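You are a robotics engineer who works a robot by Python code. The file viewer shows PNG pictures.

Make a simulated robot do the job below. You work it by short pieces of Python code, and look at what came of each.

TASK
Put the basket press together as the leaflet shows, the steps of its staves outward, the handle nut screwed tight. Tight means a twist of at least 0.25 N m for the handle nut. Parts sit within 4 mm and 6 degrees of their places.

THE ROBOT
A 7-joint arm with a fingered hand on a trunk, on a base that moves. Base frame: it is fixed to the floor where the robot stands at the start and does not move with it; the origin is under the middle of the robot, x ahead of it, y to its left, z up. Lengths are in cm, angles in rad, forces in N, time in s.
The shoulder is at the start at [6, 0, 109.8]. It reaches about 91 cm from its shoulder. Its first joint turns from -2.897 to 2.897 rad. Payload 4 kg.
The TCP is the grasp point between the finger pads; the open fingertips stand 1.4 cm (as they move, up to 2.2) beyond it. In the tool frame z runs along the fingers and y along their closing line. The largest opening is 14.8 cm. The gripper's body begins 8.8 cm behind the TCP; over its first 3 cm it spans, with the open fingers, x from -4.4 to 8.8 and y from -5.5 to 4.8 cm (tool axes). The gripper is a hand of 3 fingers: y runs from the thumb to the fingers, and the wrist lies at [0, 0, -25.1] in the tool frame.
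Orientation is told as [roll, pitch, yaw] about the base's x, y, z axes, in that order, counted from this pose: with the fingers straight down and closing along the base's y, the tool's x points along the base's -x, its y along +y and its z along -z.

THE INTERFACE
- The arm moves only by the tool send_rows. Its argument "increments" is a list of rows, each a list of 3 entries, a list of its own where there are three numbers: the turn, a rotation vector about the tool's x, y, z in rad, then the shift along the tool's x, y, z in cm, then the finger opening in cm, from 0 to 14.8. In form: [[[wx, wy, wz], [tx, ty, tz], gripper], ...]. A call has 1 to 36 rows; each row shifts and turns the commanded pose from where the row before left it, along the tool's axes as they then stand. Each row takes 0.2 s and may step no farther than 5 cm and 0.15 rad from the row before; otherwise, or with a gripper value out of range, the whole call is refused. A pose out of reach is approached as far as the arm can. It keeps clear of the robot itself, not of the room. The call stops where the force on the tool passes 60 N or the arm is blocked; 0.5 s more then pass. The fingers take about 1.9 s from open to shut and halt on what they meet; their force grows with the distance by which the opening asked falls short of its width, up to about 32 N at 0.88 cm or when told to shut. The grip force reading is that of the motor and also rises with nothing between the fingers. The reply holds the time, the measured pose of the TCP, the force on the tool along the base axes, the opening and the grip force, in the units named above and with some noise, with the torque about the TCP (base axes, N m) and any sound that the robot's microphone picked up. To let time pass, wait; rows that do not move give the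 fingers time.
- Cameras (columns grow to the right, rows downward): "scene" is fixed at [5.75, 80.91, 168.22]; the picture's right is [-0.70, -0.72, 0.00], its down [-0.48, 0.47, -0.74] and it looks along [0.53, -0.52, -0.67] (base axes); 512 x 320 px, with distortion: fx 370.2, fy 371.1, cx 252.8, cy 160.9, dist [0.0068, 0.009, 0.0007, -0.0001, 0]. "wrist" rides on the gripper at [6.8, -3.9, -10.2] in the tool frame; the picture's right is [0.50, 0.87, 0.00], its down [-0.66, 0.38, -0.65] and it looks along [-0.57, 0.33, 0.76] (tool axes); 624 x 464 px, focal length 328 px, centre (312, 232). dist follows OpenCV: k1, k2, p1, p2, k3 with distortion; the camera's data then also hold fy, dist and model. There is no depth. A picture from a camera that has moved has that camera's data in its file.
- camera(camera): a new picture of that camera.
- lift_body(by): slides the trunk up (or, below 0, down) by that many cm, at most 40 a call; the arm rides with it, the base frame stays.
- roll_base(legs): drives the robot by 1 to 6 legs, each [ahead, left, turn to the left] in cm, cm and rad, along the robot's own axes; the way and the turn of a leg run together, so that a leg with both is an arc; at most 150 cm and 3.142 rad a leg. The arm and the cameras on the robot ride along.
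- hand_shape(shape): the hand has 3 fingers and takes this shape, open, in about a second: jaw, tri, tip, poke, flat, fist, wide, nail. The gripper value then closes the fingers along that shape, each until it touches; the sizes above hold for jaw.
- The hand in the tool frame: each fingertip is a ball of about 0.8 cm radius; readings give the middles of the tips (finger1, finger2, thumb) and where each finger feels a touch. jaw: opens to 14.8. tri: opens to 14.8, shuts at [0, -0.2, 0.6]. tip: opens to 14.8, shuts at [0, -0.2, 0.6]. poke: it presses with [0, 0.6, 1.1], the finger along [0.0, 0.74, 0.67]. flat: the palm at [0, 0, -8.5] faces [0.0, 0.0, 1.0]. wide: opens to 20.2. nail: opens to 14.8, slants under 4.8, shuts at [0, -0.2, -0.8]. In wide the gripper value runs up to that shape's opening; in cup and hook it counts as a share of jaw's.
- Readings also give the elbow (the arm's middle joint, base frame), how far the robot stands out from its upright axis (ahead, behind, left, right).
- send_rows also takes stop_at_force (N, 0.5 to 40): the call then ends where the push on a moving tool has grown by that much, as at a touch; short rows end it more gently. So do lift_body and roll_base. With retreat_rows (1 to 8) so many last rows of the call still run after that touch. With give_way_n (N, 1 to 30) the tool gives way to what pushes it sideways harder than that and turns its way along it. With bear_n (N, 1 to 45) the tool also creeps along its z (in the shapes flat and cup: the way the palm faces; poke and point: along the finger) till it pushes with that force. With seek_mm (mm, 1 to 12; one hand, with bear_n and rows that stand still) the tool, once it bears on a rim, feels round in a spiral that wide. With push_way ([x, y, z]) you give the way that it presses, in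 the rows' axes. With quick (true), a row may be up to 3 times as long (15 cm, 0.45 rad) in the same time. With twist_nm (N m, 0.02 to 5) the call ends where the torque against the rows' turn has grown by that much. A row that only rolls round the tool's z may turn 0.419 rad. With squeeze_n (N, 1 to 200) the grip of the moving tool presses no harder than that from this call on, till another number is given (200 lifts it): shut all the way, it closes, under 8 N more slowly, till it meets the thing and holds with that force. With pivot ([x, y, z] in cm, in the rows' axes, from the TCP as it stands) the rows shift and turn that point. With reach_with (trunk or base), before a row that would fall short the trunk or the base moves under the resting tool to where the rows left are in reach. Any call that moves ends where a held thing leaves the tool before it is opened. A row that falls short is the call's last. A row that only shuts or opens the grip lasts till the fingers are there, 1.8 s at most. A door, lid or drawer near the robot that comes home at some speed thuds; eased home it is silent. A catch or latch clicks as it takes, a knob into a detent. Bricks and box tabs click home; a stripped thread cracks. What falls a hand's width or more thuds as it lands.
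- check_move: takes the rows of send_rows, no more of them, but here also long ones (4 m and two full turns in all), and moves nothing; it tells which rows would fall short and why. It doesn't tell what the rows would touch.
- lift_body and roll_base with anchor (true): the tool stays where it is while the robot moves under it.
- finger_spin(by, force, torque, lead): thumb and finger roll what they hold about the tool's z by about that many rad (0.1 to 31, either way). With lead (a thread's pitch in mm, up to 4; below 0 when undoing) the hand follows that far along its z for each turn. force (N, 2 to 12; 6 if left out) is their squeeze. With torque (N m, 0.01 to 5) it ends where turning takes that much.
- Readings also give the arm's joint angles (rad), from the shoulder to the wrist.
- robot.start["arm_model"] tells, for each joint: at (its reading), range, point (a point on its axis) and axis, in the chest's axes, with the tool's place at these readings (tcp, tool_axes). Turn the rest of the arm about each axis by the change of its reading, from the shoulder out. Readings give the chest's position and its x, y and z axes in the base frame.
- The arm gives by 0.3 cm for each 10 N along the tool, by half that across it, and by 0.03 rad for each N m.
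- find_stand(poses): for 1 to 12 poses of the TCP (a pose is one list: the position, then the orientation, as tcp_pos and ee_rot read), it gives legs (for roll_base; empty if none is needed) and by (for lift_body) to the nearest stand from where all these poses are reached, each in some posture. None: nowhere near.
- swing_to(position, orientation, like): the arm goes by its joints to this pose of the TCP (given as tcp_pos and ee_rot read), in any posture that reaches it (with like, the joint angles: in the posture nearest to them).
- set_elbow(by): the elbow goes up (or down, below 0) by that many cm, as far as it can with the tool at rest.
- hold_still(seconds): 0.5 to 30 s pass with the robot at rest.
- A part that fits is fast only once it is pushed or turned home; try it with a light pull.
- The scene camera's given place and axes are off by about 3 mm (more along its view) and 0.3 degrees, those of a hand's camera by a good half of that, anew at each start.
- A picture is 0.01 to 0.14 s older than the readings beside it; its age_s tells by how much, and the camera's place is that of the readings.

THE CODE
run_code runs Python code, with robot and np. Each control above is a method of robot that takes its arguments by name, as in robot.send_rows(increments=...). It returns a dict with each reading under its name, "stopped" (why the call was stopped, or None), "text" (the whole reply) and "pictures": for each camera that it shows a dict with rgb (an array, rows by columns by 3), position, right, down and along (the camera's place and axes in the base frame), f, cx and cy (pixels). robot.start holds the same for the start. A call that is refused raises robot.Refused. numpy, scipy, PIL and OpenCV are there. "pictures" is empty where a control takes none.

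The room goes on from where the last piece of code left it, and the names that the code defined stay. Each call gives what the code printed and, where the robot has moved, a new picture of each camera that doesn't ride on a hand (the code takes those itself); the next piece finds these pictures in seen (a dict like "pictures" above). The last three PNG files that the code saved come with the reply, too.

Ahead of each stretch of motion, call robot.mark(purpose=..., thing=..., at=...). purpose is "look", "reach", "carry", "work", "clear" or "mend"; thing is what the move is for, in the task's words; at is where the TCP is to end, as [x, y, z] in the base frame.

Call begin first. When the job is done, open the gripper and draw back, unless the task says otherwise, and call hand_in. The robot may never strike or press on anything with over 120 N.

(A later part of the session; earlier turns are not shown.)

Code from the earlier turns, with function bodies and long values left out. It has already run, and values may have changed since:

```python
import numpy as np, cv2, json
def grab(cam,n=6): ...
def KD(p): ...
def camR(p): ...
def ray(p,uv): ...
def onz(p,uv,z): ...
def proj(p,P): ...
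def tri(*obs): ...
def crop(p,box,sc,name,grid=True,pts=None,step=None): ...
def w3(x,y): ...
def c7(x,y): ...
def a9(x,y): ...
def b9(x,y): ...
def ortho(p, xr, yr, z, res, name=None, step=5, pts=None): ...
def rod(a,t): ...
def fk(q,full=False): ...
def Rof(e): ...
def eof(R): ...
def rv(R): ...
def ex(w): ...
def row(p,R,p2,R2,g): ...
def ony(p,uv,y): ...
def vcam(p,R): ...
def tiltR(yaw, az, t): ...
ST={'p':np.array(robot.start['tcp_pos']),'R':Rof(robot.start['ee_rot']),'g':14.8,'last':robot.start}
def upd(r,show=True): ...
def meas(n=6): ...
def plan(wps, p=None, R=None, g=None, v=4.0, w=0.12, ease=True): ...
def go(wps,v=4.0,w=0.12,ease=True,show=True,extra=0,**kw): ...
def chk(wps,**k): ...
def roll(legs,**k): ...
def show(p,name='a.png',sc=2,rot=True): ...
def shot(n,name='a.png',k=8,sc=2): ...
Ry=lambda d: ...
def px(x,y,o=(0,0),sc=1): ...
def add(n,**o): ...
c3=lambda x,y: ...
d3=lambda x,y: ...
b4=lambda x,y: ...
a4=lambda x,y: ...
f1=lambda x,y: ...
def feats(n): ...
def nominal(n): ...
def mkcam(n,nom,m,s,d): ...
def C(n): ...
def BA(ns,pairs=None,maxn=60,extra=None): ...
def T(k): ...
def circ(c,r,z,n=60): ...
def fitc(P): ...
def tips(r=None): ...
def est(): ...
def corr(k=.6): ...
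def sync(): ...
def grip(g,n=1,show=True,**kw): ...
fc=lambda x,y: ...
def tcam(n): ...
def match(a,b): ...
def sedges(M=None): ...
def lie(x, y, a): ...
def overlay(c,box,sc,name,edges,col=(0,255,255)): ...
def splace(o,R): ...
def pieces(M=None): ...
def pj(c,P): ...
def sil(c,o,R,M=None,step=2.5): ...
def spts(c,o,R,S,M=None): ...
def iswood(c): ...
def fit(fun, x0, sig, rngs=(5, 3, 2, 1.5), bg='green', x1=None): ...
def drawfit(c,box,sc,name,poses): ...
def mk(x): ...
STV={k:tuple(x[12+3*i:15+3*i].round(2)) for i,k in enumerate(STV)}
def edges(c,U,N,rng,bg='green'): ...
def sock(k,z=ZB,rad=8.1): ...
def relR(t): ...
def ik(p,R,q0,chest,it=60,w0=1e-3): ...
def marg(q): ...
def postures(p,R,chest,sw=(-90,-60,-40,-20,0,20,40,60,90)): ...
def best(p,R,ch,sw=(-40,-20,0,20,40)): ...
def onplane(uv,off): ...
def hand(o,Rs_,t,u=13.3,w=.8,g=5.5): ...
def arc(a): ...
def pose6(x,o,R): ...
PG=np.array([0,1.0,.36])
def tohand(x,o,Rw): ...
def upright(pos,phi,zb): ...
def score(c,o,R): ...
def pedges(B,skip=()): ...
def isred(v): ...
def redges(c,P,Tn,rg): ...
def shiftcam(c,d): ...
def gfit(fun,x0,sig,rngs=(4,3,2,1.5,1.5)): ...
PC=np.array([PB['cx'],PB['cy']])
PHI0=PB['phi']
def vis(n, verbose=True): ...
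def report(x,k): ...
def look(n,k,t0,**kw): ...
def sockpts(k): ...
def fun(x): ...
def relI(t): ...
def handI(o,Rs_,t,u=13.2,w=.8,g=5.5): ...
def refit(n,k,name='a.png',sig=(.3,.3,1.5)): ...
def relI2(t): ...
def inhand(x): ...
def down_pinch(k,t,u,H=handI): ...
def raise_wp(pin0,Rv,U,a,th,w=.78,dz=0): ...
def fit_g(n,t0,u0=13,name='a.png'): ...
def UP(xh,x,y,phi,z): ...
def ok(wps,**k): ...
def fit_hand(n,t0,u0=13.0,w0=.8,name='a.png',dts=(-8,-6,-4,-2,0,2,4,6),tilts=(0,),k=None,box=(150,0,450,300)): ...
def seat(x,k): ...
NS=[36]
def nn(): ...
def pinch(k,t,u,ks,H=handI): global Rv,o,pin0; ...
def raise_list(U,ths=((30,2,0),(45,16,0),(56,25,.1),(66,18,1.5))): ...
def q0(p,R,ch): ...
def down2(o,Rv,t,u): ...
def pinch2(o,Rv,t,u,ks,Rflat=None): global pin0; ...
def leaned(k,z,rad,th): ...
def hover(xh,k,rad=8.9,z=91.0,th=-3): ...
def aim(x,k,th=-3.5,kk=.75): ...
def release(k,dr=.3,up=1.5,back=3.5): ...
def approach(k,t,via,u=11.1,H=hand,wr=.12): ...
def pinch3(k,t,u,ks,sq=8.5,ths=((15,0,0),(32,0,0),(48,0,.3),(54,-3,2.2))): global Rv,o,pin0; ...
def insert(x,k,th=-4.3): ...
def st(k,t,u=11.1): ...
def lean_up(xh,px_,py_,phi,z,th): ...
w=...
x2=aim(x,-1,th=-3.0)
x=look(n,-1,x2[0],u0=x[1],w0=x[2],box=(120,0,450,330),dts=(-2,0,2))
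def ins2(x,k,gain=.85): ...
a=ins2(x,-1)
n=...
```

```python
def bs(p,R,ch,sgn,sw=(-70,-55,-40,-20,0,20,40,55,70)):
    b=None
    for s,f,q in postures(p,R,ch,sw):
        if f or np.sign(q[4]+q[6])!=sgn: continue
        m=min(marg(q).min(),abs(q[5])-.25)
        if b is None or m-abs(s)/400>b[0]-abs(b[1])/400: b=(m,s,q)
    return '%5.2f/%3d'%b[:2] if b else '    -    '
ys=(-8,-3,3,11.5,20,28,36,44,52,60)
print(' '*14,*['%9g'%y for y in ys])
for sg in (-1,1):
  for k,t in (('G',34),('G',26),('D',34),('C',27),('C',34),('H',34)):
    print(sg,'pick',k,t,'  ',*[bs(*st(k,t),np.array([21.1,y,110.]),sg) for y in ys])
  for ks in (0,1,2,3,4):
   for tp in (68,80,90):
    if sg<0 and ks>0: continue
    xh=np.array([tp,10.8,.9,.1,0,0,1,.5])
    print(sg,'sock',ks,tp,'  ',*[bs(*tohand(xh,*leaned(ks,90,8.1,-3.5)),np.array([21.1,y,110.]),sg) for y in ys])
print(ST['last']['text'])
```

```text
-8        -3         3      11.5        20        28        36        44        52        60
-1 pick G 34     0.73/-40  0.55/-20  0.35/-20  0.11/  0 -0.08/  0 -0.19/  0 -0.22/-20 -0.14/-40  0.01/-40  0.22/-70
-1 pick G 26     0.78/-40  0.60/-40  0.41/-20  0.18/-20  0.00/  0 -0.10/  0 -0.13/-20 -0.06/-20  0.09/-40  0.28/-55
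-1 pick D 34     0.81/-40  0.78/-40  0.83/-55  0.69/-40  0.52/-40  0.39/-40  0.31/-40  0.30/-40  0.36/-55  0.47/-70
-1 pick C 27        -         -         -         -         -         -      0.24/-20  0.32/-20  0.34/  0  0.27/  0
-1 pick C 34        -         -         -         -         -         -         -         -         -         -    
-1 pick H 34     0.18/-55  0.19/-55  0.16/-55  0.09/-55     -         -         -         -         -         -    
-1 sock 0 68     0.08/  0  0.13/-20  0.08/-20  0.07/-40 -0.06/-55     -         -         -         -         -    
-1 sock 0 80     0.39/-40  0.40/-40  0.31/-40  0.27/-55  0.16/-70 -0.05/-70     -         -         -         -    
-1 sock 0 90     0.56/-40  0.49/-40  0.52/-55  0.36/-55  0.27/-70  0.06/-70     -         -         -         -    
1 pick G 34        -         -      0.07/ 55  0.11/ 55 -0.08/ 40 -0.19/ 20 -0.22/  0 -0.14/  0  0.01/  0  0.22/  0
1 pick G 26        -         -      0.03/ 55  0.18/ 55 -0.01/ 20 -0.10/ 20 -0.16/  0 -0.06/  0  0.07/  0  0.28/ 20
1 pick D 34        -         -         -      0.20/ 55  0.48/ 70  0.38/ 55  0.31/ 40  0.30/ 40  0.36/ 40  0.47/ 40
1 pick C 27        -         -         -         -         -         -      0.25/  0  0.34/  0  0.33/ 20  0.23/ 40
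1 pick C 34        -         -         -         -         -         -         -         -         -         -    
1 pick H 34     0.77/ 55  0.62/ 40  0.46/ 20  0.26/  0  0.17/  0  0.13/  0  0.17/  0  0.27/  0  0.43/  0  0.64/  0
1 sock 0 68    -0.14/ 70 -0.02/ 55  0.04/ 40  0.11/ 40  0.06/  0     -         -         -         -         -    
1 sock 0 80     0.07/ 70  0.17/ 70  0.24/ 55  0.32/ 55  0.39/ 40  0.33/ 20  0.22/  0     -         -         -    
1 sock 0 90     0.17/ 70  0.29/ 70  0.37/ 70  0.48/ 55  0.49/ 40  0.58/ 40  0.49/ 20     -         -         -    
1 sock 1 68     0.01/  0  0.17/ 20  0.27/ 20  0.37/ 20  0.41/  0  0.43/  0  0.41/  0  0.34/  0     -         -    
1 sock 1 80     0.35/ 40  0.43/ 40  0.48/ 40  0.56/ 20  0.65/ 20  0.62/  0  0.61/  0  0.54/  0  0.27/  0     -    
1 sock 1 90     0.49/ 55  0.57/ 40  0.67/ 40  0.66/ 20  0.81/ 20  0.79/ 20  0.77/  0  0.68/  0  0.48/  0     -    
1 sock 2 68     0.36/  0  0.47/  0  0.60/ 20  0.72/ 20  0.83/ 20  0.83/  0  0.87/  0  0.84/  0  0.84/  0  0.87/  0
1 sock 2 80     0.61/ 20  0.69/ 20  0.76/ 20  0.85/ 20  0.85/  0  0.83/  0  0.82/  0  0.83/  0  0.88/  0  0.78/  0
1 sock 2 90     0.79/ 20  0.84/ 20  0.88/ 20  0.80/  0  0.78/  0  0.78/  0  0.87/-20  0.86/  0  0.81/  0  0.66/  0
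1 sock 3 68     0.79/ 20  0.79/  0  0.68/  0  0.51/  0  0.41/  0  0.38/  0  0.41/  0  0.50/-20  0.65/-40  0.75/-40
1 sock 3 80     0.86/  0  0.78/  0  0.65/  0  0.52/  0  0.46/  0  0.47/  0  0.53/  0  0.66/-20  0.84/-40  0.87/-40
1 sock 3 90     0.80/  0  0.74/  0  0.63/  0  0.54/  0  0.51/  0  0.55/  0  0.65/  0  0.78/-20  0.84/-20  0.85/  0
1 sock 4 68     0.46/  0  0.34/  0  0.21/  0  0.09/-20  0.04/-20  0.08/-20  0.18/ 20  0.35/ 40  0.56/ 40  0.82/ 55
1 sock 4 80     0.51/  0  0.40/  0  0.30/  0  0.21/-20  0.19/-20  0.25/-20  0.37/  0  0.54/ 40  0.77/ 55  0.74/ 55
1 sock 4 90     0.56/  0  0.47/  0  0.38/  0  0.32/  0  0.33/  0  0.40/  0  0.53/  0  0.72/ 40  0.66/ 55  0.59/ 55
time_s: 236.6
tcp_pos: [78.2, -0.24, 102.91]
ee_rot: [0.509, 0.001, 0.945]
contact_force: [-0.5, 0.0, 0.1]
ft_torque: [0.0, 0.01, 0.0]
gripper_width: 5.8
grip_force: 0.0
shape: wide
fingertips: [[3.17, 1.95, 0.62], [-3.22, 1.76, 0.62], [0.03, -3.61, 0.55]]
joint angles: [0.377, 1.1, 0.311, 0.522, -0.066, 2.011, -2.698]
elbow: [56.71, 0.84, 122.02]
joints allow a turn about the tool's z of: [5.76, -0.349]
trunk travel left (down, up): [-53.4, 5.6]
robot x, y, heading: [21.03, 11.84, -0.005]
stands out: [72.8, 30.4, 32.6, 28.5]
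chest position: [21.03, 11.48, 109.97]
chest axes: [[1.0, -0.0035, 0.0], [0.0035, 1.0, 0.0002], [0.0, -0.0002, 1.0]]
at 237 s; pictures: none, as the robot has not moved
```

```python
for tp in (66,70,74,78,84):
    xh=np.array([tp,9.8,.85,.03,0,0,1.08,.5])
    w=[lean_up(xh,76,16,-10,93,8),(*tohand(xh,*leaned(0,92,8.4,-3.5)),None),(*tohand(xh,*leaned(0,87.3,8.1,-3.5)),None)]
    p_,R_=w[-1][:2];w.append((p_-3.5*R_[:,2]+[.5,0,1.5],R_,None))
    print(tp,end=' ');chk(w)
for k in 'GHCDJ': print(k,np.round(STV[k],2))
S=grab('scene',6);ortho(S,(50,104),(27,68),84.2,22,'a.png');
```

```text
66 14 would fall short: row 14 (row 14: joint 6, 7 at its end (1 is at the shoulder); short by 2.1 cm and 0.0 rad; the last pose is in reach with the trunk moved by 5.0 cm; with reach_with the robot looks for a place from which the rows are in reach)
fingertips at the last pose, as now bent (base frame): [[78.7, 4.1, 101.9], [78.9, 10.5, 101.8], [83.6, 7.2, 99.3]]
70 14 every row is in reach
fingertips at the last pose, as now bent (base frame): [[78.5, 4.1, 101.9], [78.7, 10.5, 101.9], [83.6, 7.2, 99.7]]
74 14 every row is in reach
fingertips at the last pose, as now bent (base frame): [[78.3, 4.1, 102.0], [78.5, 10.5, 101.9], [83.5, 7.2, 100.1]]
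78 14 every row is in reach
fingertips at the last pose, as now bent (base frame): [[78.0, 4.1, 102.0], [78.2, 10.5, 101.9], [83.3, 7.2, 100.5]]
84 14 every row is in reach
fingertips at the last pose, as now bent (base frame): [[77.6, 4.1, 102.0], [77.9, 10.5, 101.9], [83.1, 7.2, 101.0]]
G [ 69.55  34.02 180.44]
H [ 56.45  52.2  270.54]
C [70.62 47.31  2.89]
D [ 85.49  41.19 179.86]
J [ 98.9   45.92 265.12]
at 237 s; pictures: scene, a.png
```

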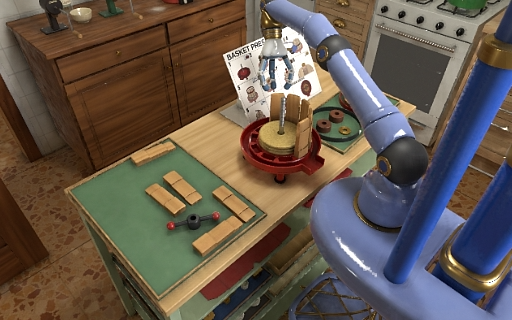

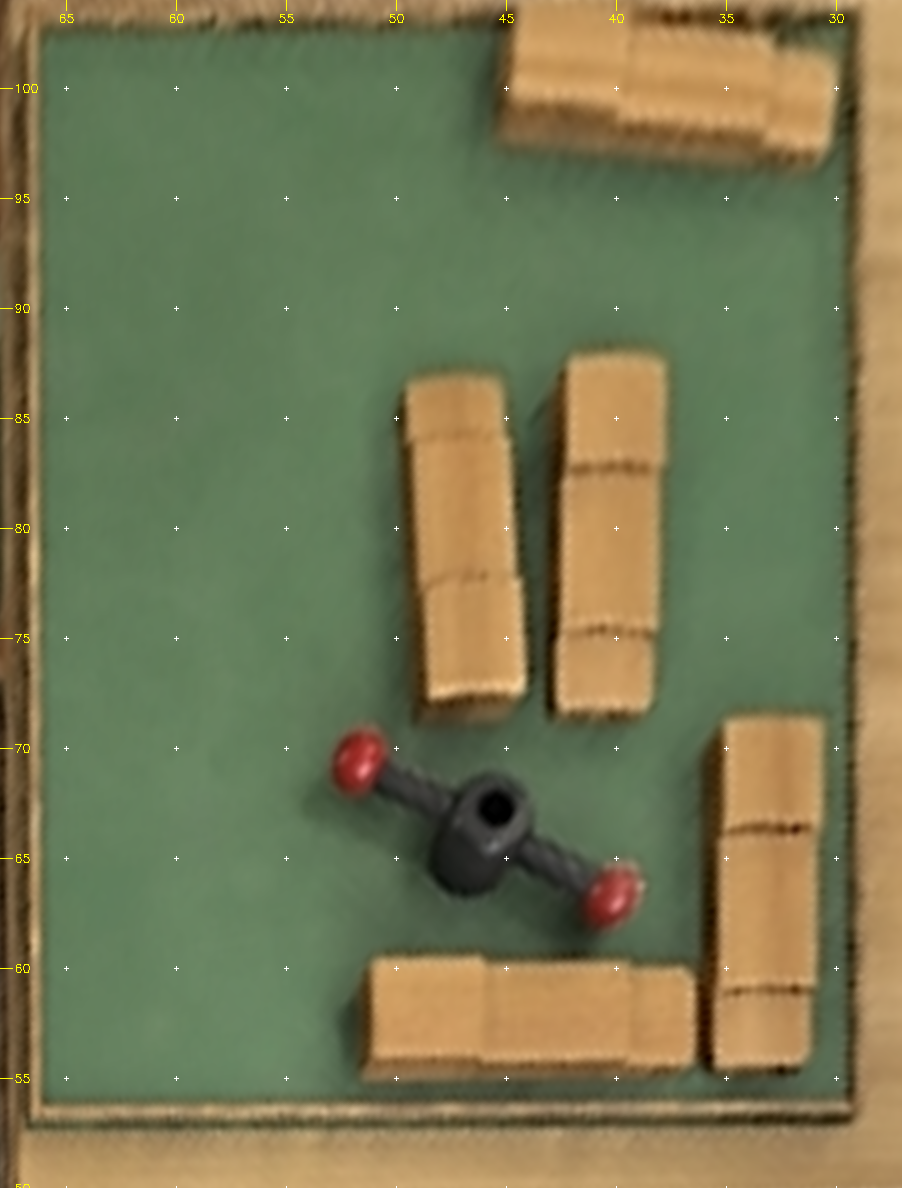

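```python
if approach('G',27,[(79,7,105.5),(75,21,101),(65,32,92.5)],u=9.9):
    n='W%d'%NS[0];refit(n,'H',None,sig=(.5,.5,2));drawfit(C(n),(0,0,624,464),2,'a.png',[lie(*STV['G']),lie(*STV['H'])])
```

```text
time_s: 239.6 | tcp_pos: [61.0, 33.86, 87.8] | ee_rot: [-0.47, -0.003, 1.578] | contact_force: [-1.3, 0.5, 0.6] | ft_torque: [0.0, 0.02, 0.07] | gripper_width: 5.98 | grip_force: 0.0 | fingertips: [[3.35, 1.86, 0.67], [-3.31, 1.94, 0.6], [-0.02, -3.74, 0.62]] | joint angles: [-0.887, 0.422, -0.115, 2.368, -1.541, 0.274, -0.871] | joints allow a turn about the tool's z of: [6.283, -2.094] | chest position: [21.03, 11.49, 109.94]
G [ 69.42  34.04 180.1 ] -> [ 69.42  34.05 180.18] [0.01 0.01 0.11] 227 0.21
H [ 56.45  52.2  270.54] -> [ 56.5   51.88 270.68] [0.02 0.04 0.14] 112 0.16
at 240 s; pictures: scene, a.png
```

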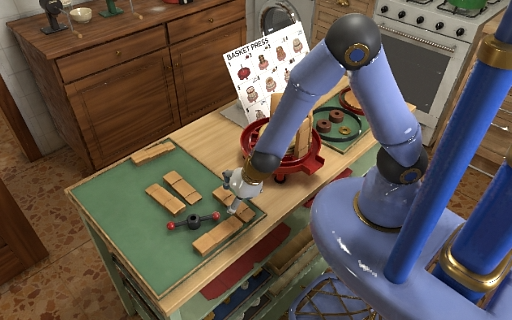

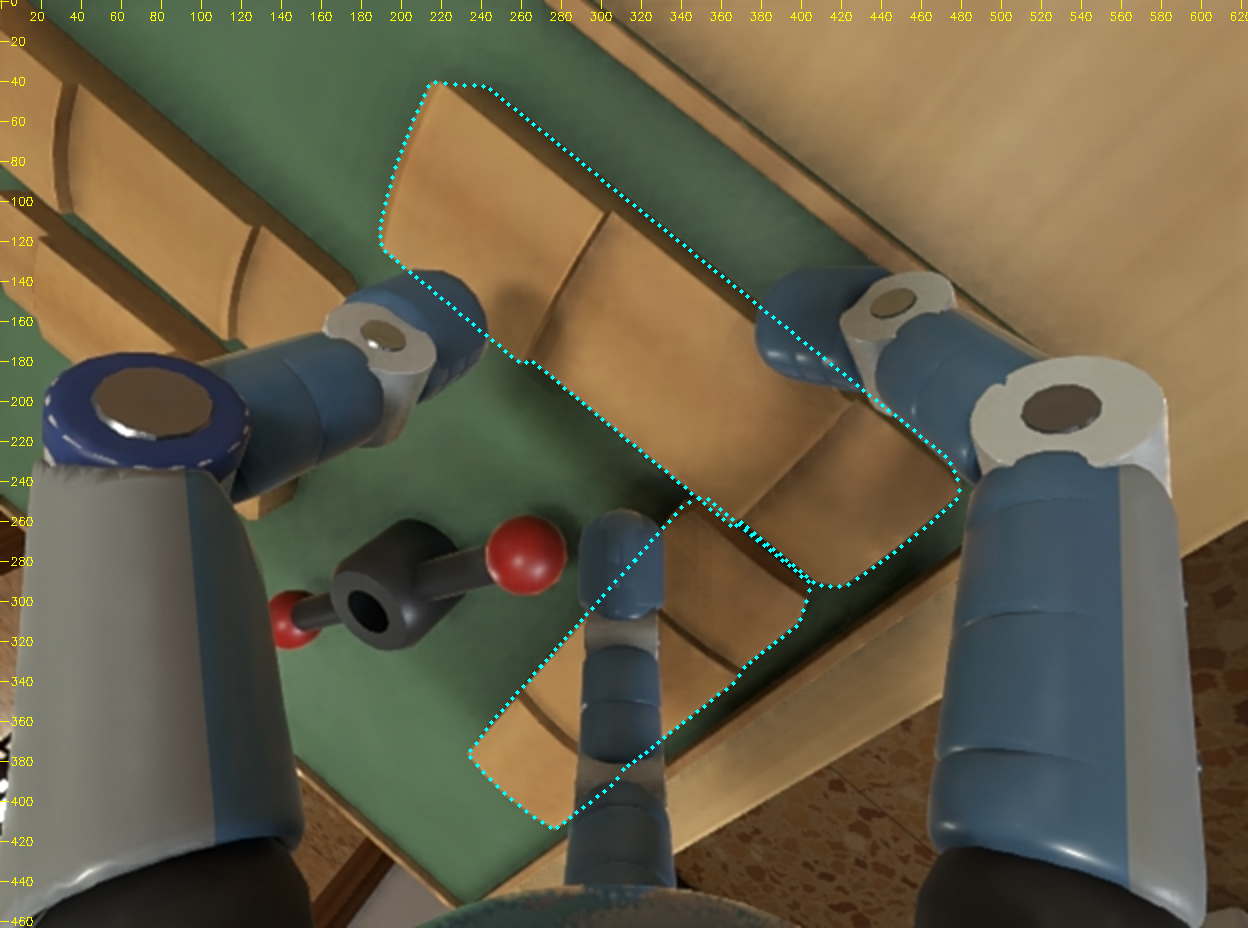

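```python
o,Rv=lie(*STV['G'])
if ok([(*hand(o,Rv,29,u=9.6,w=.35),5.5)],v=.5):
    x=pinch3('G',29,9.6,0,sq=8.0,ths=((15,0,0),(32,2,0),(48,4,.5),(54,5,2.6)))
```

```text
time_s: 241.8 | tcp_pos: [61.18, 34.1, 85.21] | ee_rot: [-0.511, 0.003, 1.57] | contact_force: [0.3, -0.1, 1.1] | ft_torque: [0.02, 0.01, -0.01] | gripper_width: 5.56 | grip_force: 0.1 | fingertips: [[3.02, 1.77, 0.64], [-3.09, 1.61, 0.52], [0.02, -3.63, 0.6]] | touch: [[2.73, 2.21, 1.56], [-3.82, 2.87, 0.05], -] | joint angles: [-0.874, 0.513, -0.079, 2.374, -1.881, 0.34, -0.494] | joints allow a turn about the tool's z of: [3.665, -3.491] | chest position: [21.03, 11.51, 109.93] | stopped in row 8: the force on the tool changed by as much as was asked; the commanded pose now lies on the row's line, as far along as the tool got
STOPPED stopped in row 8: the force on the tool changed by as much as was asked; the commanded pose now lies on the row's line, as far along as the tool got
tips in stave frame [[9.48, 2.94, 0.81], [9.38, -3.17, 0.97], [4.78, -0.05, 3.47]]
time_s: 242.8 | tcp_pos: [61.26, 34.04, 84.86] | ee_rot: [-0.509, 0.004, 1.57] | contact_force: [0.0, 0.2, -0.7] | mean force: [-0.31, 0.11, 1.97] | ft_torque: [0.03, 0.0, -0.03] | gripper_width: 4.35 | grip_force: 7.9 | fingertips: [[2.79, 1.12, 0.48], [-2.81, 1.32, 0.48], [0.0, -2.22, 0.27]] | touch: [[2.14, 1.2, 0.52], [-2.14, 1.26, 0.49], -] | joint angles: [-0.869, 0.522, -0.072, 2.372, -1.899, 0.346, -0.475] | joints allow a turn about the tool's z of: [3.665, -3.491] | chest position: [21.04, 11.52, 109.93]
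touch [[2.14, 1.2, 0.52], [-2.14, 1.26, 0.49], None]
time_s: 244.8 | tcp_pos: [65.59, 34.04, 94.98] | ee_rot: [-0.59, 0.002, 1.574] | contact_force: [0.7, -0.3, -0.4] | ft_torque: [-0.03, 0.0, 0.0] | gripper_width: 4.3 | grip_force: 8.1 | fingertips: [[2.76, 1.28, 0.48], [-2.82, 1.22, 0.55], [-0.02, -2.02, 0.29]] | touch: [[2.2, 1.23, 0.5], [-2.21, 1.27, 0.52], -] | joint angles: [-0.843, 0.288, -0.106, 2.292, -1.29, 0.372, -1.215] | joints allow a turn about the tool's z of: [6.283, -1.745] | chest position: [21.04, 11.51, 109.94]
t,u,w,v,twist,tilt [40.491  9.38   0.845 -0.012 -0.001 -0.025  1.25   0.515] [0.272 0.019 0.031 0.014 0.007 0.007] [(307, 40.5), (305, 40.4), (60, 49.9), (56, 56.7), (44, 59.5)] 0.2
from vertical 83.3 foot [74.  34.3 91.8]
at 247 s; pictures: scene, a.png
```

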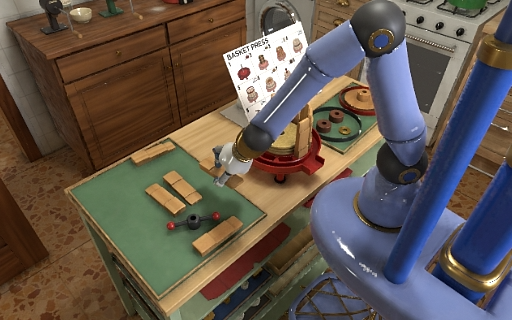

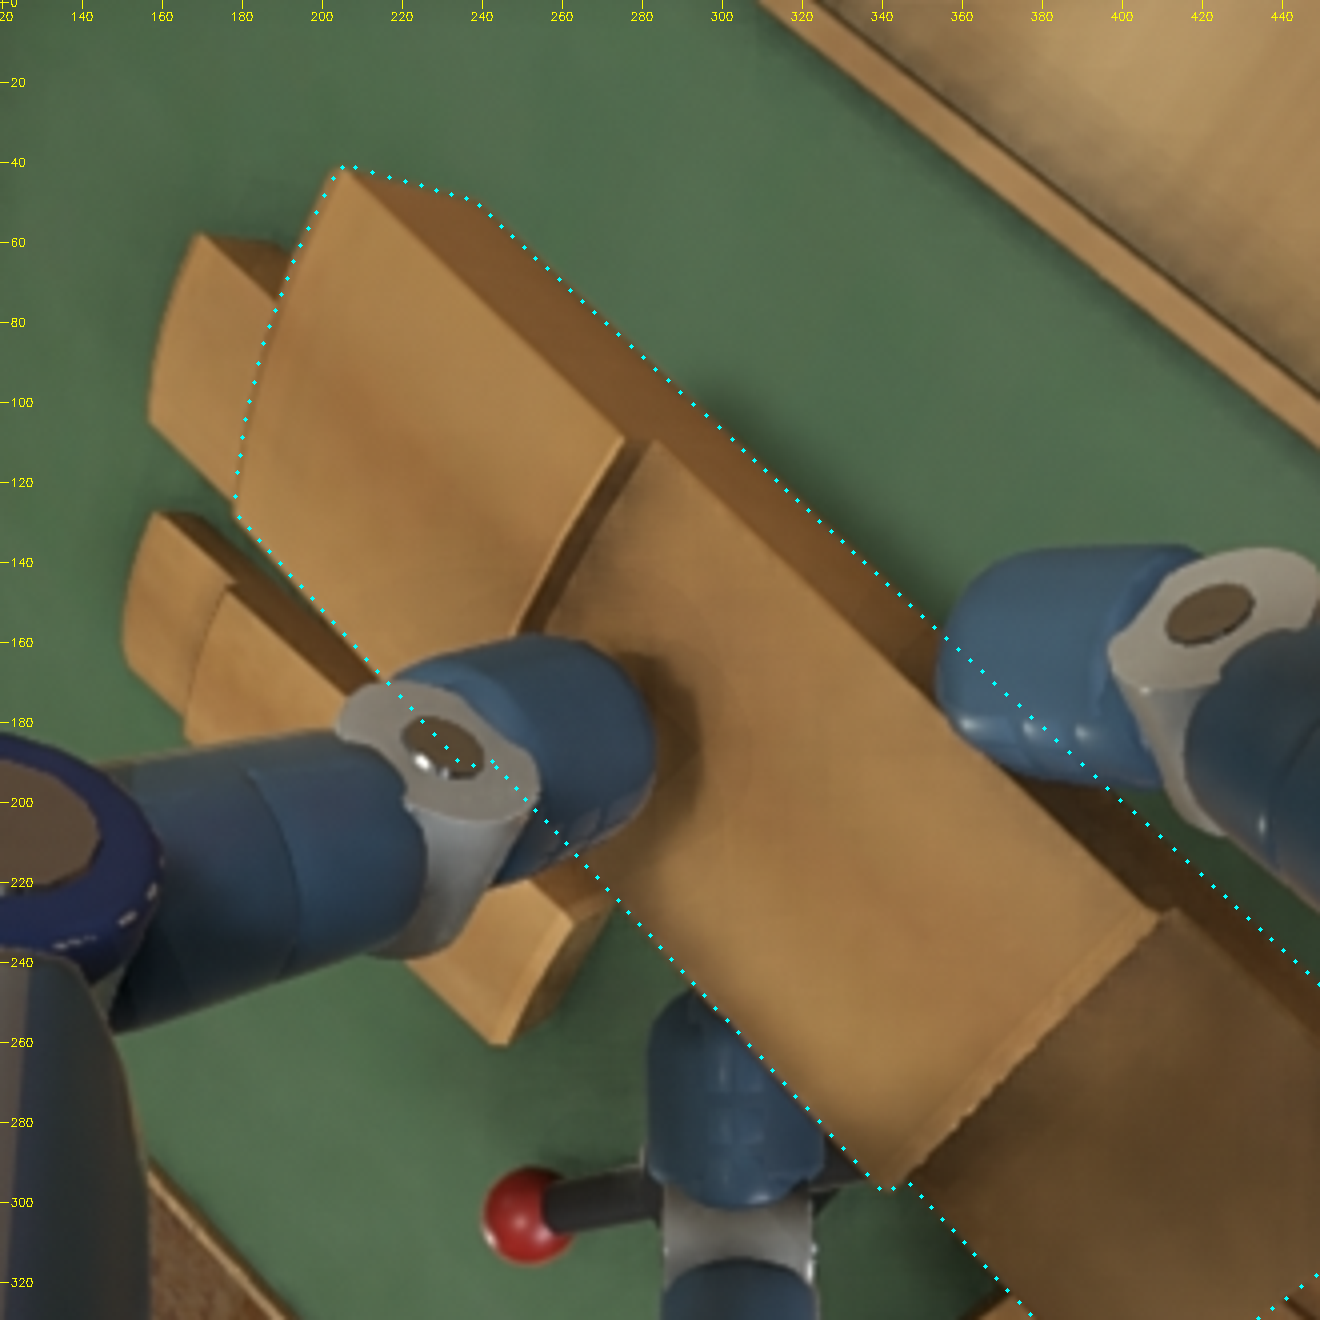

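```python
r=grip(3.6,3,squeeze_n=6.3)
def hang(x,dts=range(-4,61,4)):
    n=nn();shot(n,None,k=3);x=fit_hand(n,x[0],u0=x[1],w0=x[2],box=(120,0,450,330),dts=dts)
    p,R=est();ot,Rt=inhand(x);print('from vertical',np.degrees(np.arccos((R@Rt)[2,0])).round(1),'foot',(p+R@ot).round(1));return x
x=hang(x)
```

```text
time_s: 249.9 | tcp_pos: [65.59, 34.04, 94.98] | ee_rot: [-0.59, 0.002, 1.574] | contact_force: [-0.5, 0.3, -0.7] | mean force: [0.19, 0.06, -0.77] | ft_torque: [0.0, 0.01, -0.01] | gripper_width: 4.2 | grip_force: 6.1 | fingertips: [[2.76, 1.28, 0.48], [-2.77, 1.34, 0.43], [-0.03, -2.3, 0.35]] | touch: [[2.18, 1.22, 0.52], [-2.2, 1.3, 0.48], -] | joint angles: [-0.843, 0.29, -0.106, 2.292, -1.292, 0.372, -1.213] | joints allow a turn about the tool's z of: [6.283, -1.745] | chest position: [21.04, 11.52, 109.94]
t,u,w,v,twist,tilt [100.186   9.318   0.834   0.038   0.005  -0.019   1.31    0.455] [0.802 0.088 0.047 0.071 0.012 0.015] [(53, 100.2), (34, 59.1), (29, 61.0), (23, 46.3), (21, 40.7)] 0.24
from vertical 23.6 foot [67.7 34.2 84.9]
at 252 s; pictures: scene, a.png
```

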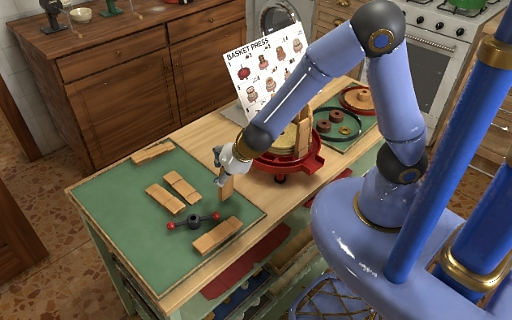

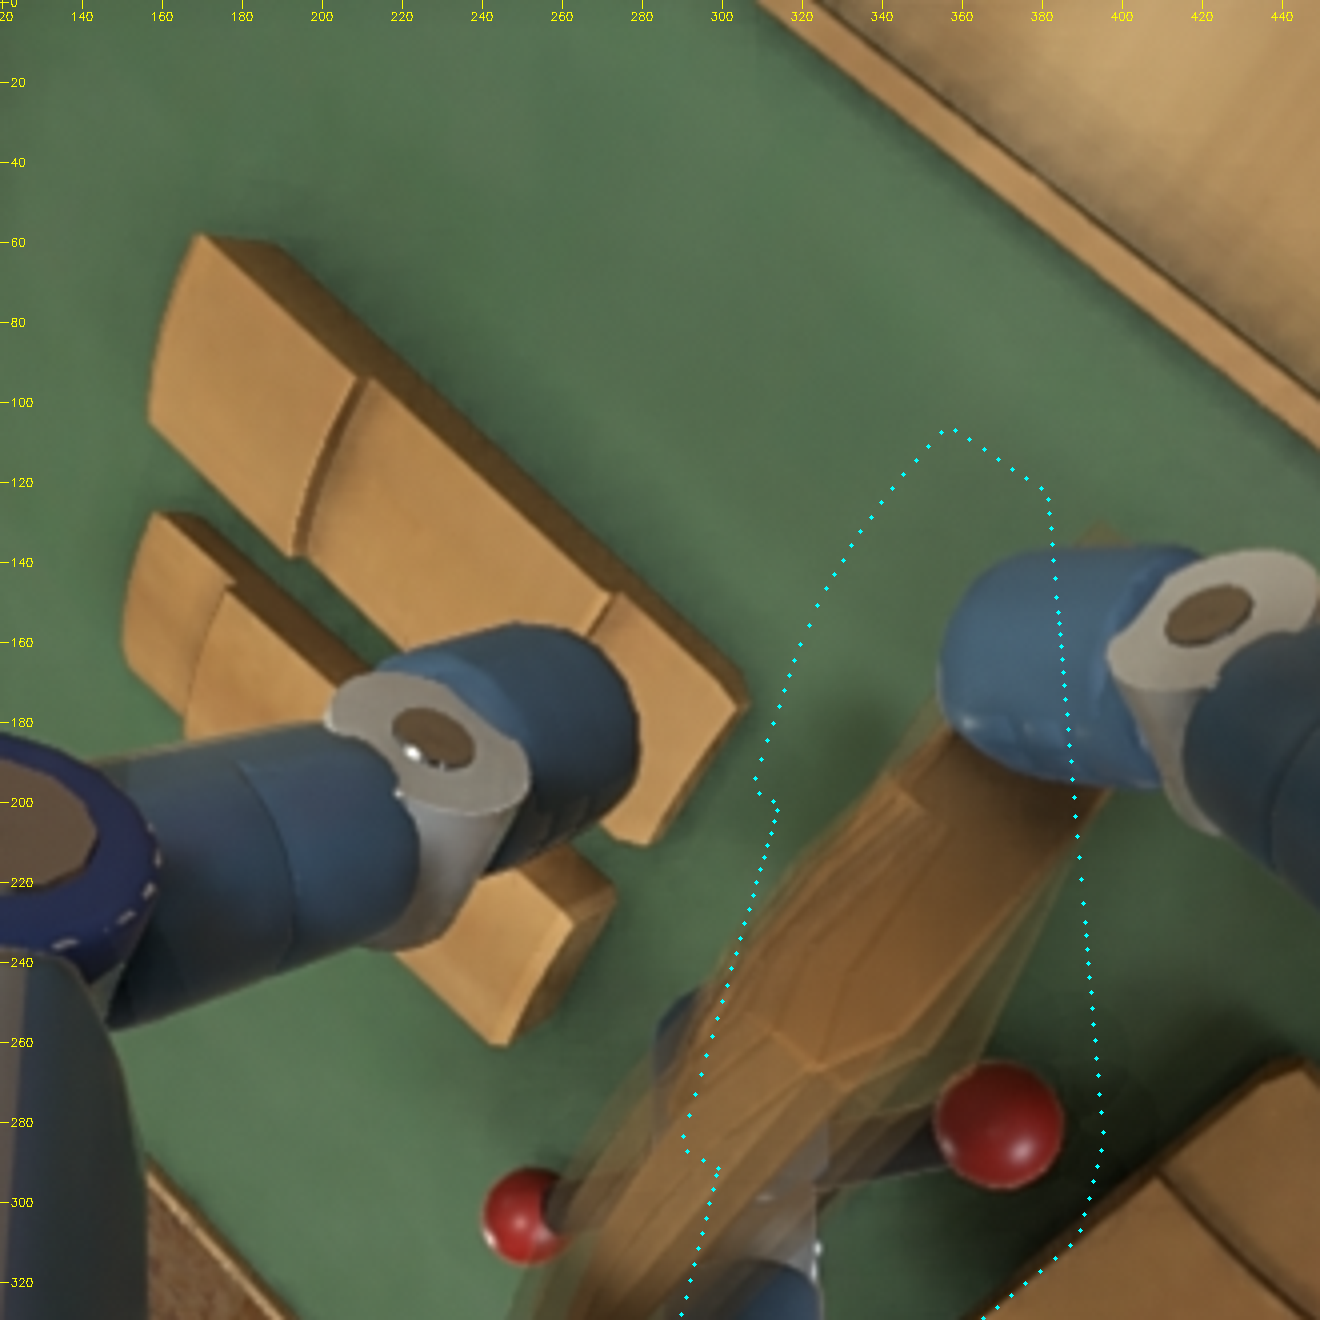

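```python
x[0]=100.;x=hang(x,range(8,41,3))
```

```text
t,u,w,v,twist,tilt [118.537   9.441   1.15    0.126   0.019  -0.026   1.31    0.455] [0.134 0.041 0.011 0.042 0.005 0.008] [(170, 118.5), (113, 121.1), (68, 113.9), (65, 113.8), (33, 130.4)] 0.28
from vertical 5.5 foot [64.5 34.3 84.3]
at 256 s; pictures: a.png
```

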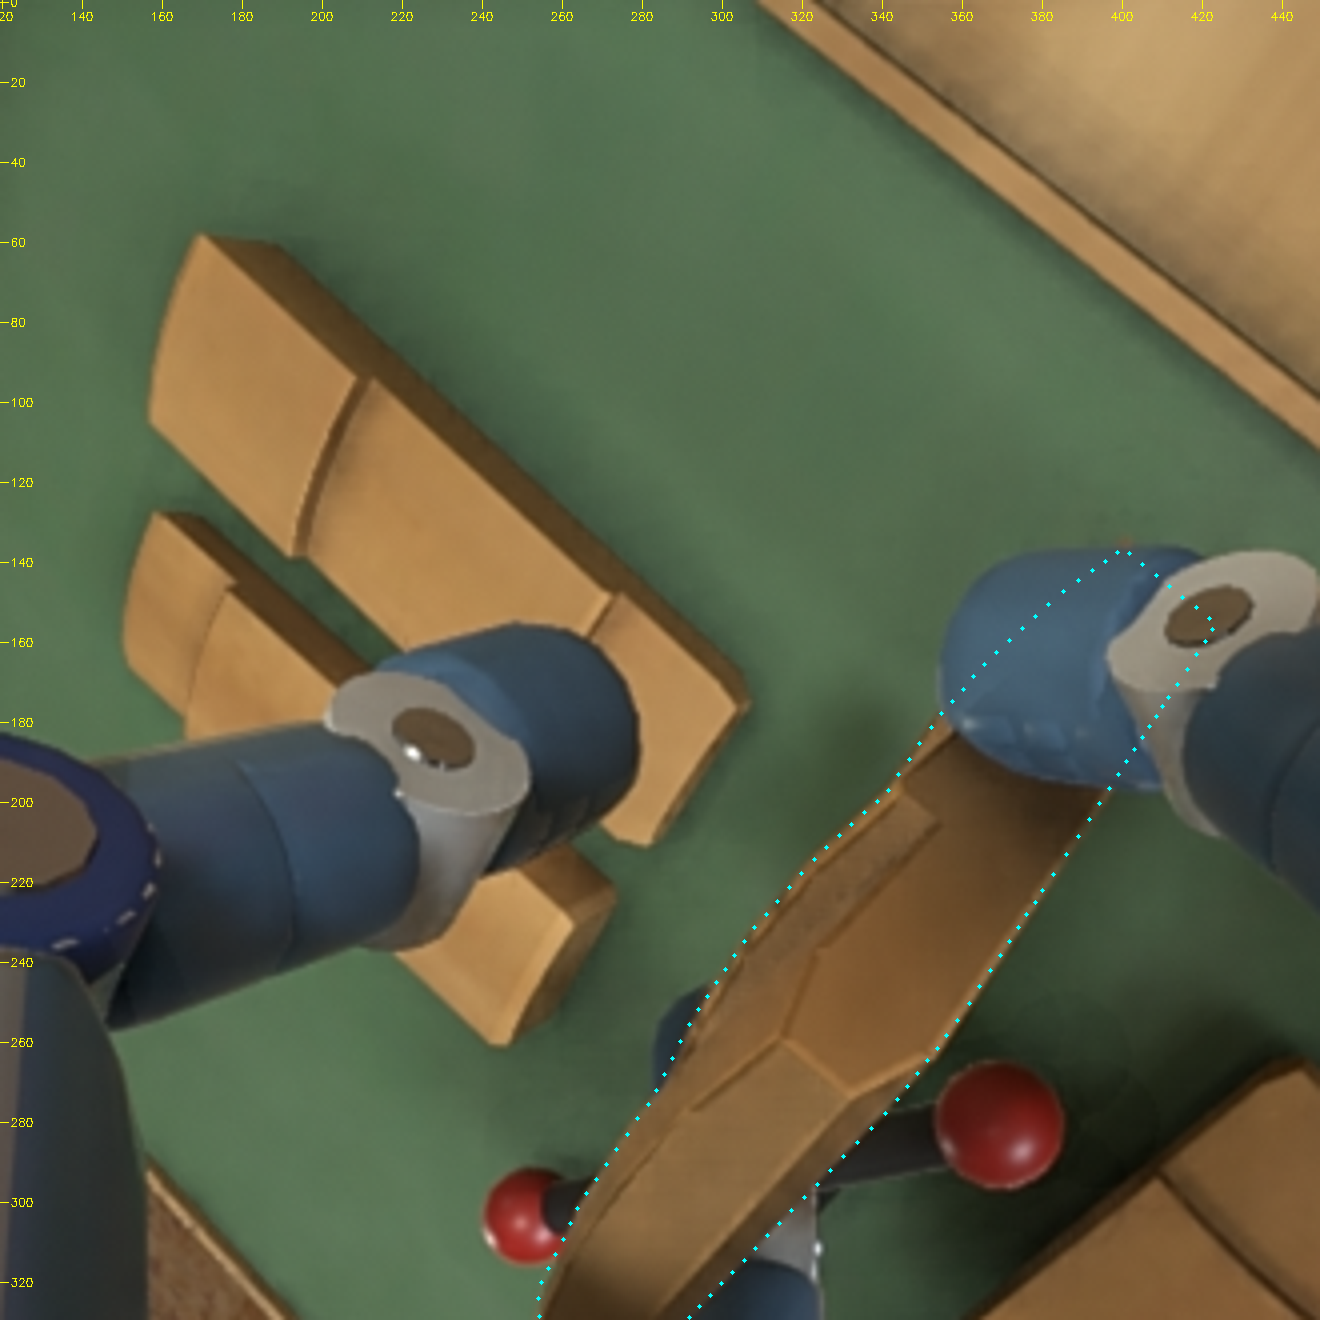

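```python
PG[:]=[0,x[6],x[7]];pin=ST['p']+ST['R']@PG
def pinat(P,th,phi=0):
    R=ex([0,0,np.radians(180+phi)])@relR(th);return (np.array(P)-R@PG,R,None)
w=[pinat(pin+[3,0,1],14,-6),pinat(pin+[7,-1,2.5],-11,-12)]
if ok(w,w=.09):
    go(w,w=.09,extra=2);r=grip(3.6,2,squeeze_n=9);x[0]=62.;x[2]=1.0;x=hang(x,range(0,41,3))
```

```text
time_s: 261.0 | tcp_pos: [73.1, 32.74, 96.54] | ee_rot: [0.194, 0.003, 1.366] | contact_force: [-0.3, -0.1, -0.9] | mean force: [0.14, -0.54, -0.91] | ft_torque: [0.02, -0.03, 0.03] | gripper_width: 4.21 | grip_force: 6.0 | fingertips: [[2.76, 1.28, 0.48], [-2.77, 1.34, 0.43], [-0.03, -2.3, 0.35]] | touch: [[2.14, 1.16, 0.46], [-2.23, 1.27, 0.53], -] | joint angles: [-0.164, 0.726, 0.353, 1.368, -0.122, 1.241, -2.44] | joints allow a turn about the tool's z of: [6.109, -1.047] | chest position: [21.03, 11.51, 109.94]
time_s: 261.5 | tcp_pos: [73.11, 32.75, 96.53] | ee_rot: [0.194, 0.003, 1.366] | contact_force: [0.1, 0.3, -0.5] | mean force: [0.36, -0.03, -0.63] | ft_torque: [0.0, -0.01, 0.0] | gripper_width: 4.22 | grip_force: 8.9 | fingertips: [[2.67, 1.01, 0.51], [-2.8, 1.1, 0.52], [-0.02, -2.1, 0.32]] | touch: [[2.21, 1.12, 0.5], [-2.21, 1.17, 0.48], -] | joint angles: [-0.164, 0.724, 0.353, 1.368, -0.124, 1.241, -2.44] | joints allow a turn about the tool's z of: [6.109, -1.047] | chest position: [21.05, 11.51, 109.94]
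t,u,w,v,twist,tilt [104.308   9.428   1.145  -0.023   0.016   0.002   1.055   0.515] [0.274 0.073 0.032 0.052 0.008 0.007] [(48, 104.3), (28, 98.4), (25, 96.9), (24, 65.1), (20, 68.1)] 0.55
from vertical 25.4 foot [67.  34.1 88.2]
at 262 s; pictures: scene, a.png
```

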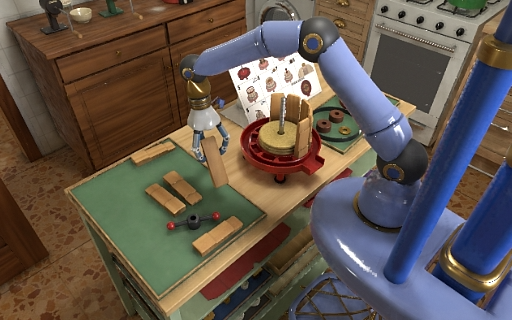

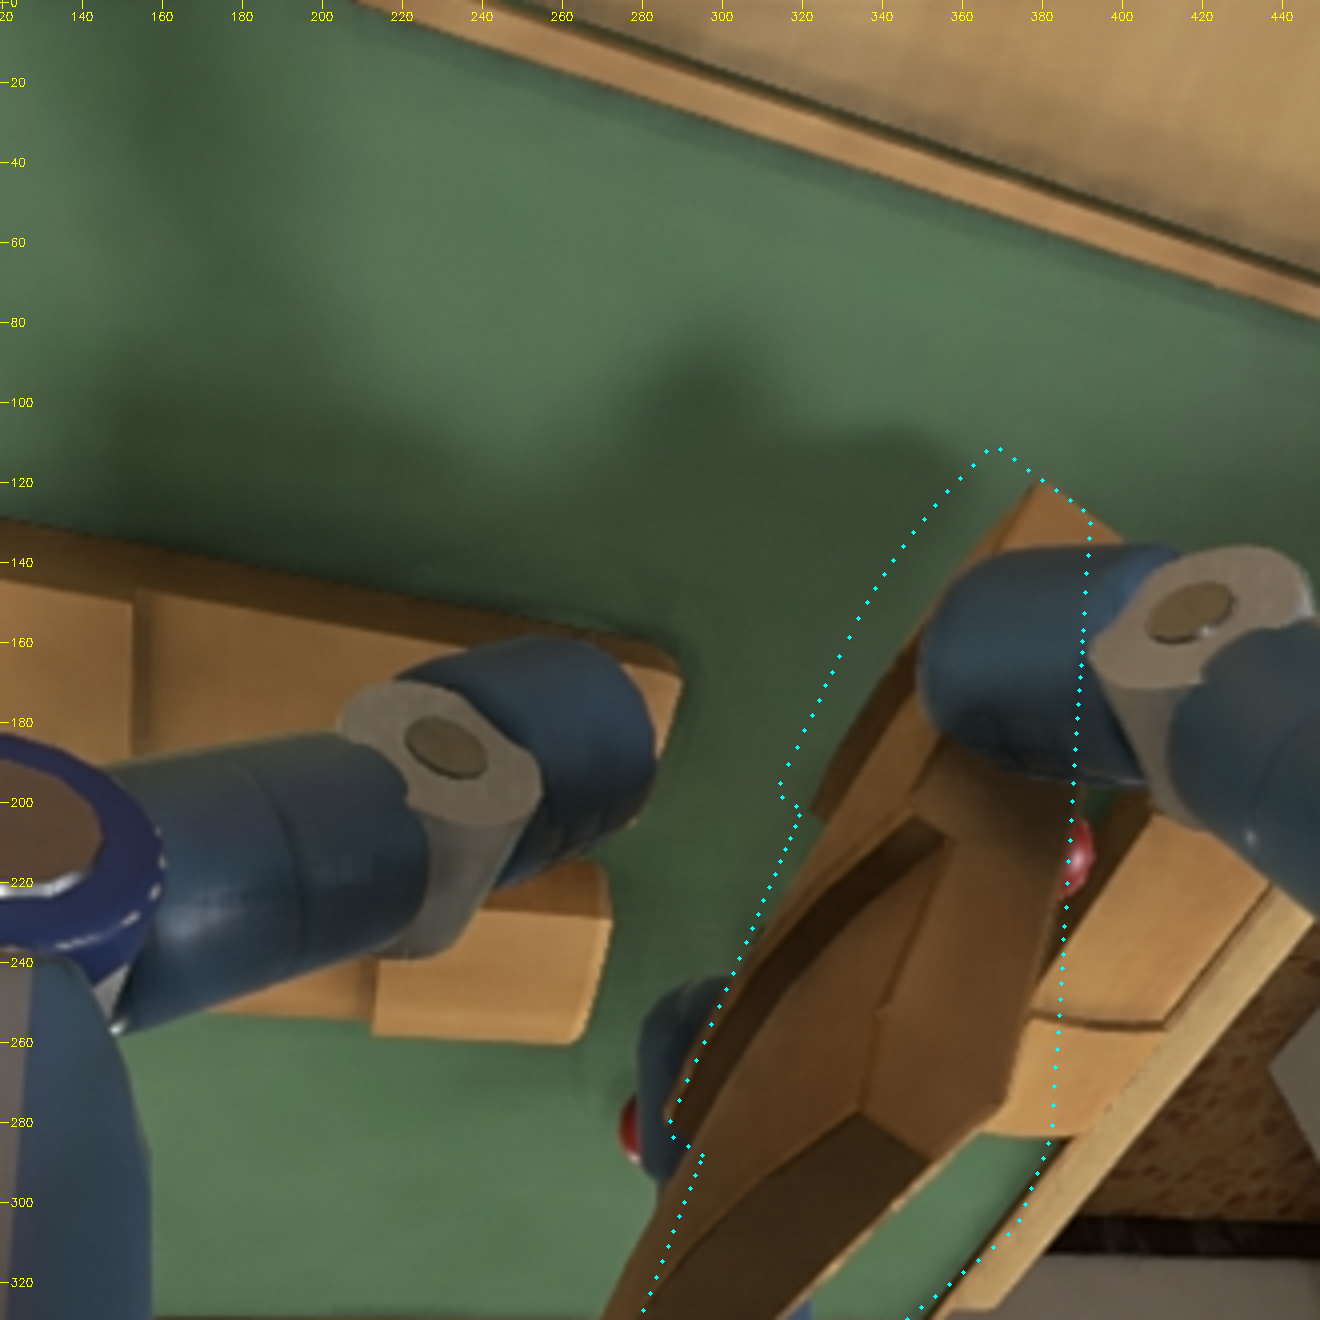

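```python
x=fit_hand('W%d'%NS[0],110,u0=9.43,w0=1.0,box=(120,0,450,400),dts=(-3,-1,1,3))
PG[:]=[0,x[6],x[7]];ph=PHI0;nv=sock(0)[1][:,2]
def pinr(r,z,th,side=0): return pinat(np.r_[PC,z]+r*nv+side*np.array([-nv[1],nv[0],0]),th,ph)
w=[pinat([79,22,100.6],-3,-8),pinr(12.5,100.2,0,4),pinr(12.3,100.0,-2),pinr(10.5,100.4,-13),pinr(9.25,100.6,-23)]
chk(w,v=3)
for q in w:
    ot,Rt=inhand(x);print((q[0]+q[1]@ot).round(1))
```

```text
t,u,w,v,twist,tilt [109.758   9.485   1.215   0.027   0.009  -0.007   1.055   0.515] [0.144 0.057 0.015 0.054 0.007 0.008] [(155, 109.8), (126, 110.4), (105, 110.5), (48, 112.5)] 0.19
14 every row is in reach
fingertips at the last pose, as now bent (base frame): [[77.2, 4.7, 100.6], [77.2, 10.1, 100.6], [80.1, 7.3, 99.6]]
[74.3 22.7 92.3]
[76.1 11.4 91.7]
[75.6  7.4 91.6]
[72.3  7.5 93.1]
[69.8  7.5 94.5]
at 262 s; pictures: scene, a.png
```

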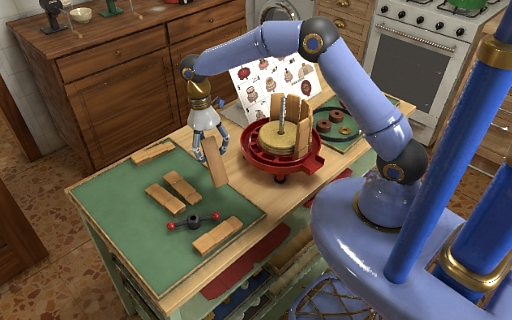

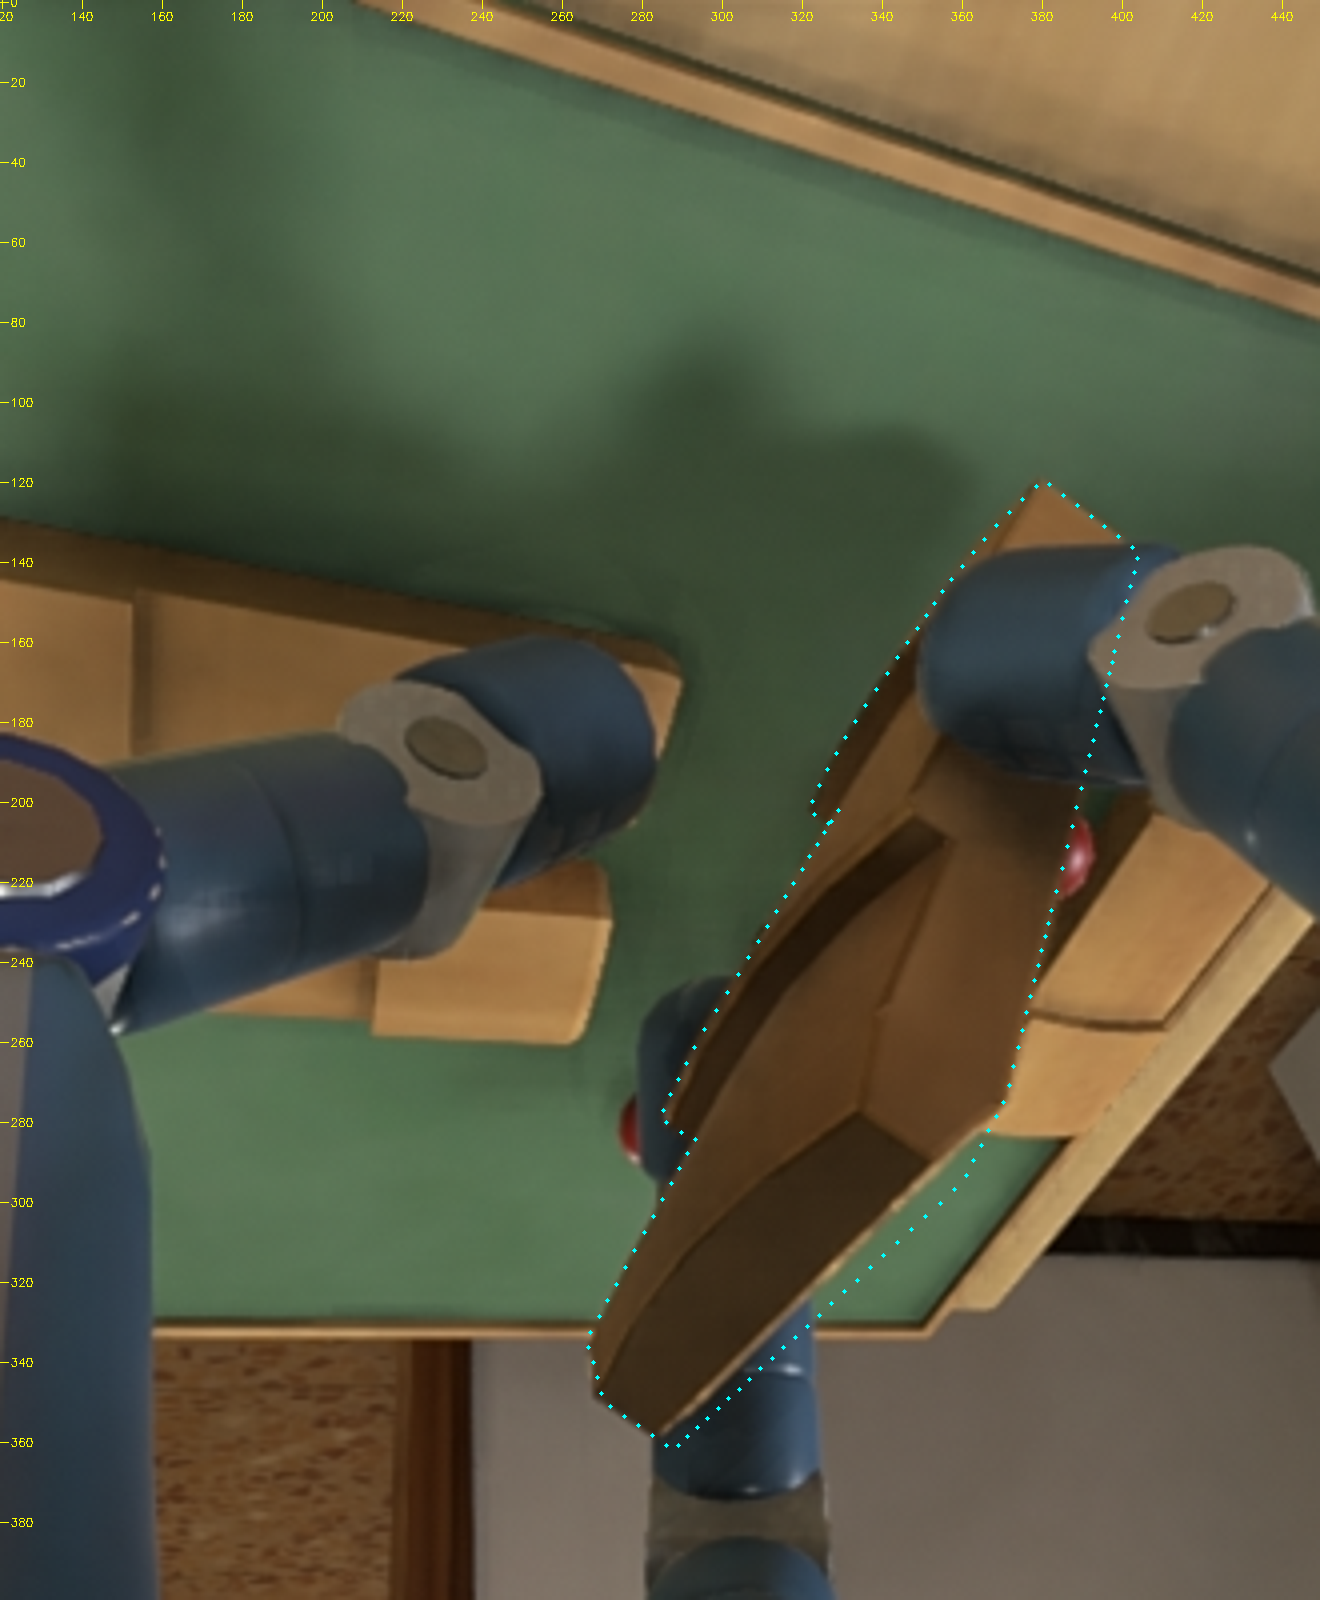

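```python
robot.mark(purpose='carry',thing='stave',at=[78,7.4,98])
go(w[:3],v=3.5,show=False)
r=go(w[3:],v=.6,w=.07,stop_at_force=3.5)
n=nn();x=look(n,0,75,u0=x[1],w0=1.0,box=(120,0,450,330),dts=range(-6,13,3))
```

```text
time_s: 266.1 | tcp_pos: [78.33, 7.22, 100.73] | ee_rot: [0.403, -0.002, 1.552] | contact_force: [0.9, 0.3, 0.3] | ft_torque: [0.0, -0.05, 0.03] | gripper_width: 4.11 | grip_force: 8.9 | fingertips: [[2.56, 0.85, 0.39], [-2.5, 1.03, 0.5], [0.01, -2.0, 0.36]] | touch: [[2.25, 1.03, 0.48], [-2.18, 0.99, 0.47], -] | joint angles: [0.281, 0.962, 0.51, 0.885, -0.367, 1.777, -3.012] | joints allow a turn about the tool's z of: [6.283, 0.0] | chest position: [21.11, 11.5, 110.06]
cam shift [ 0.07  0.02 -0.03] [0.05 0.05 0.08] 87 0.6
t,u,w,v,twist,tilt [74.067  9.603  1.125  0.004 -0.007 -0.005  0.94   0.445] [0.19  0.018 0.033 0.021 0.008 0.002] [(244, 74.1), (243, 74.0), (242, 74.0), (242, 74.0), (60, 81.9)] 0.32
foot (up,side,out) [ 3.82 -0.07 -0.87] turn (about up,side,out) deg [ 0.1 -7.2  0.4]
at 266 s; pictures: scene, a.png
```

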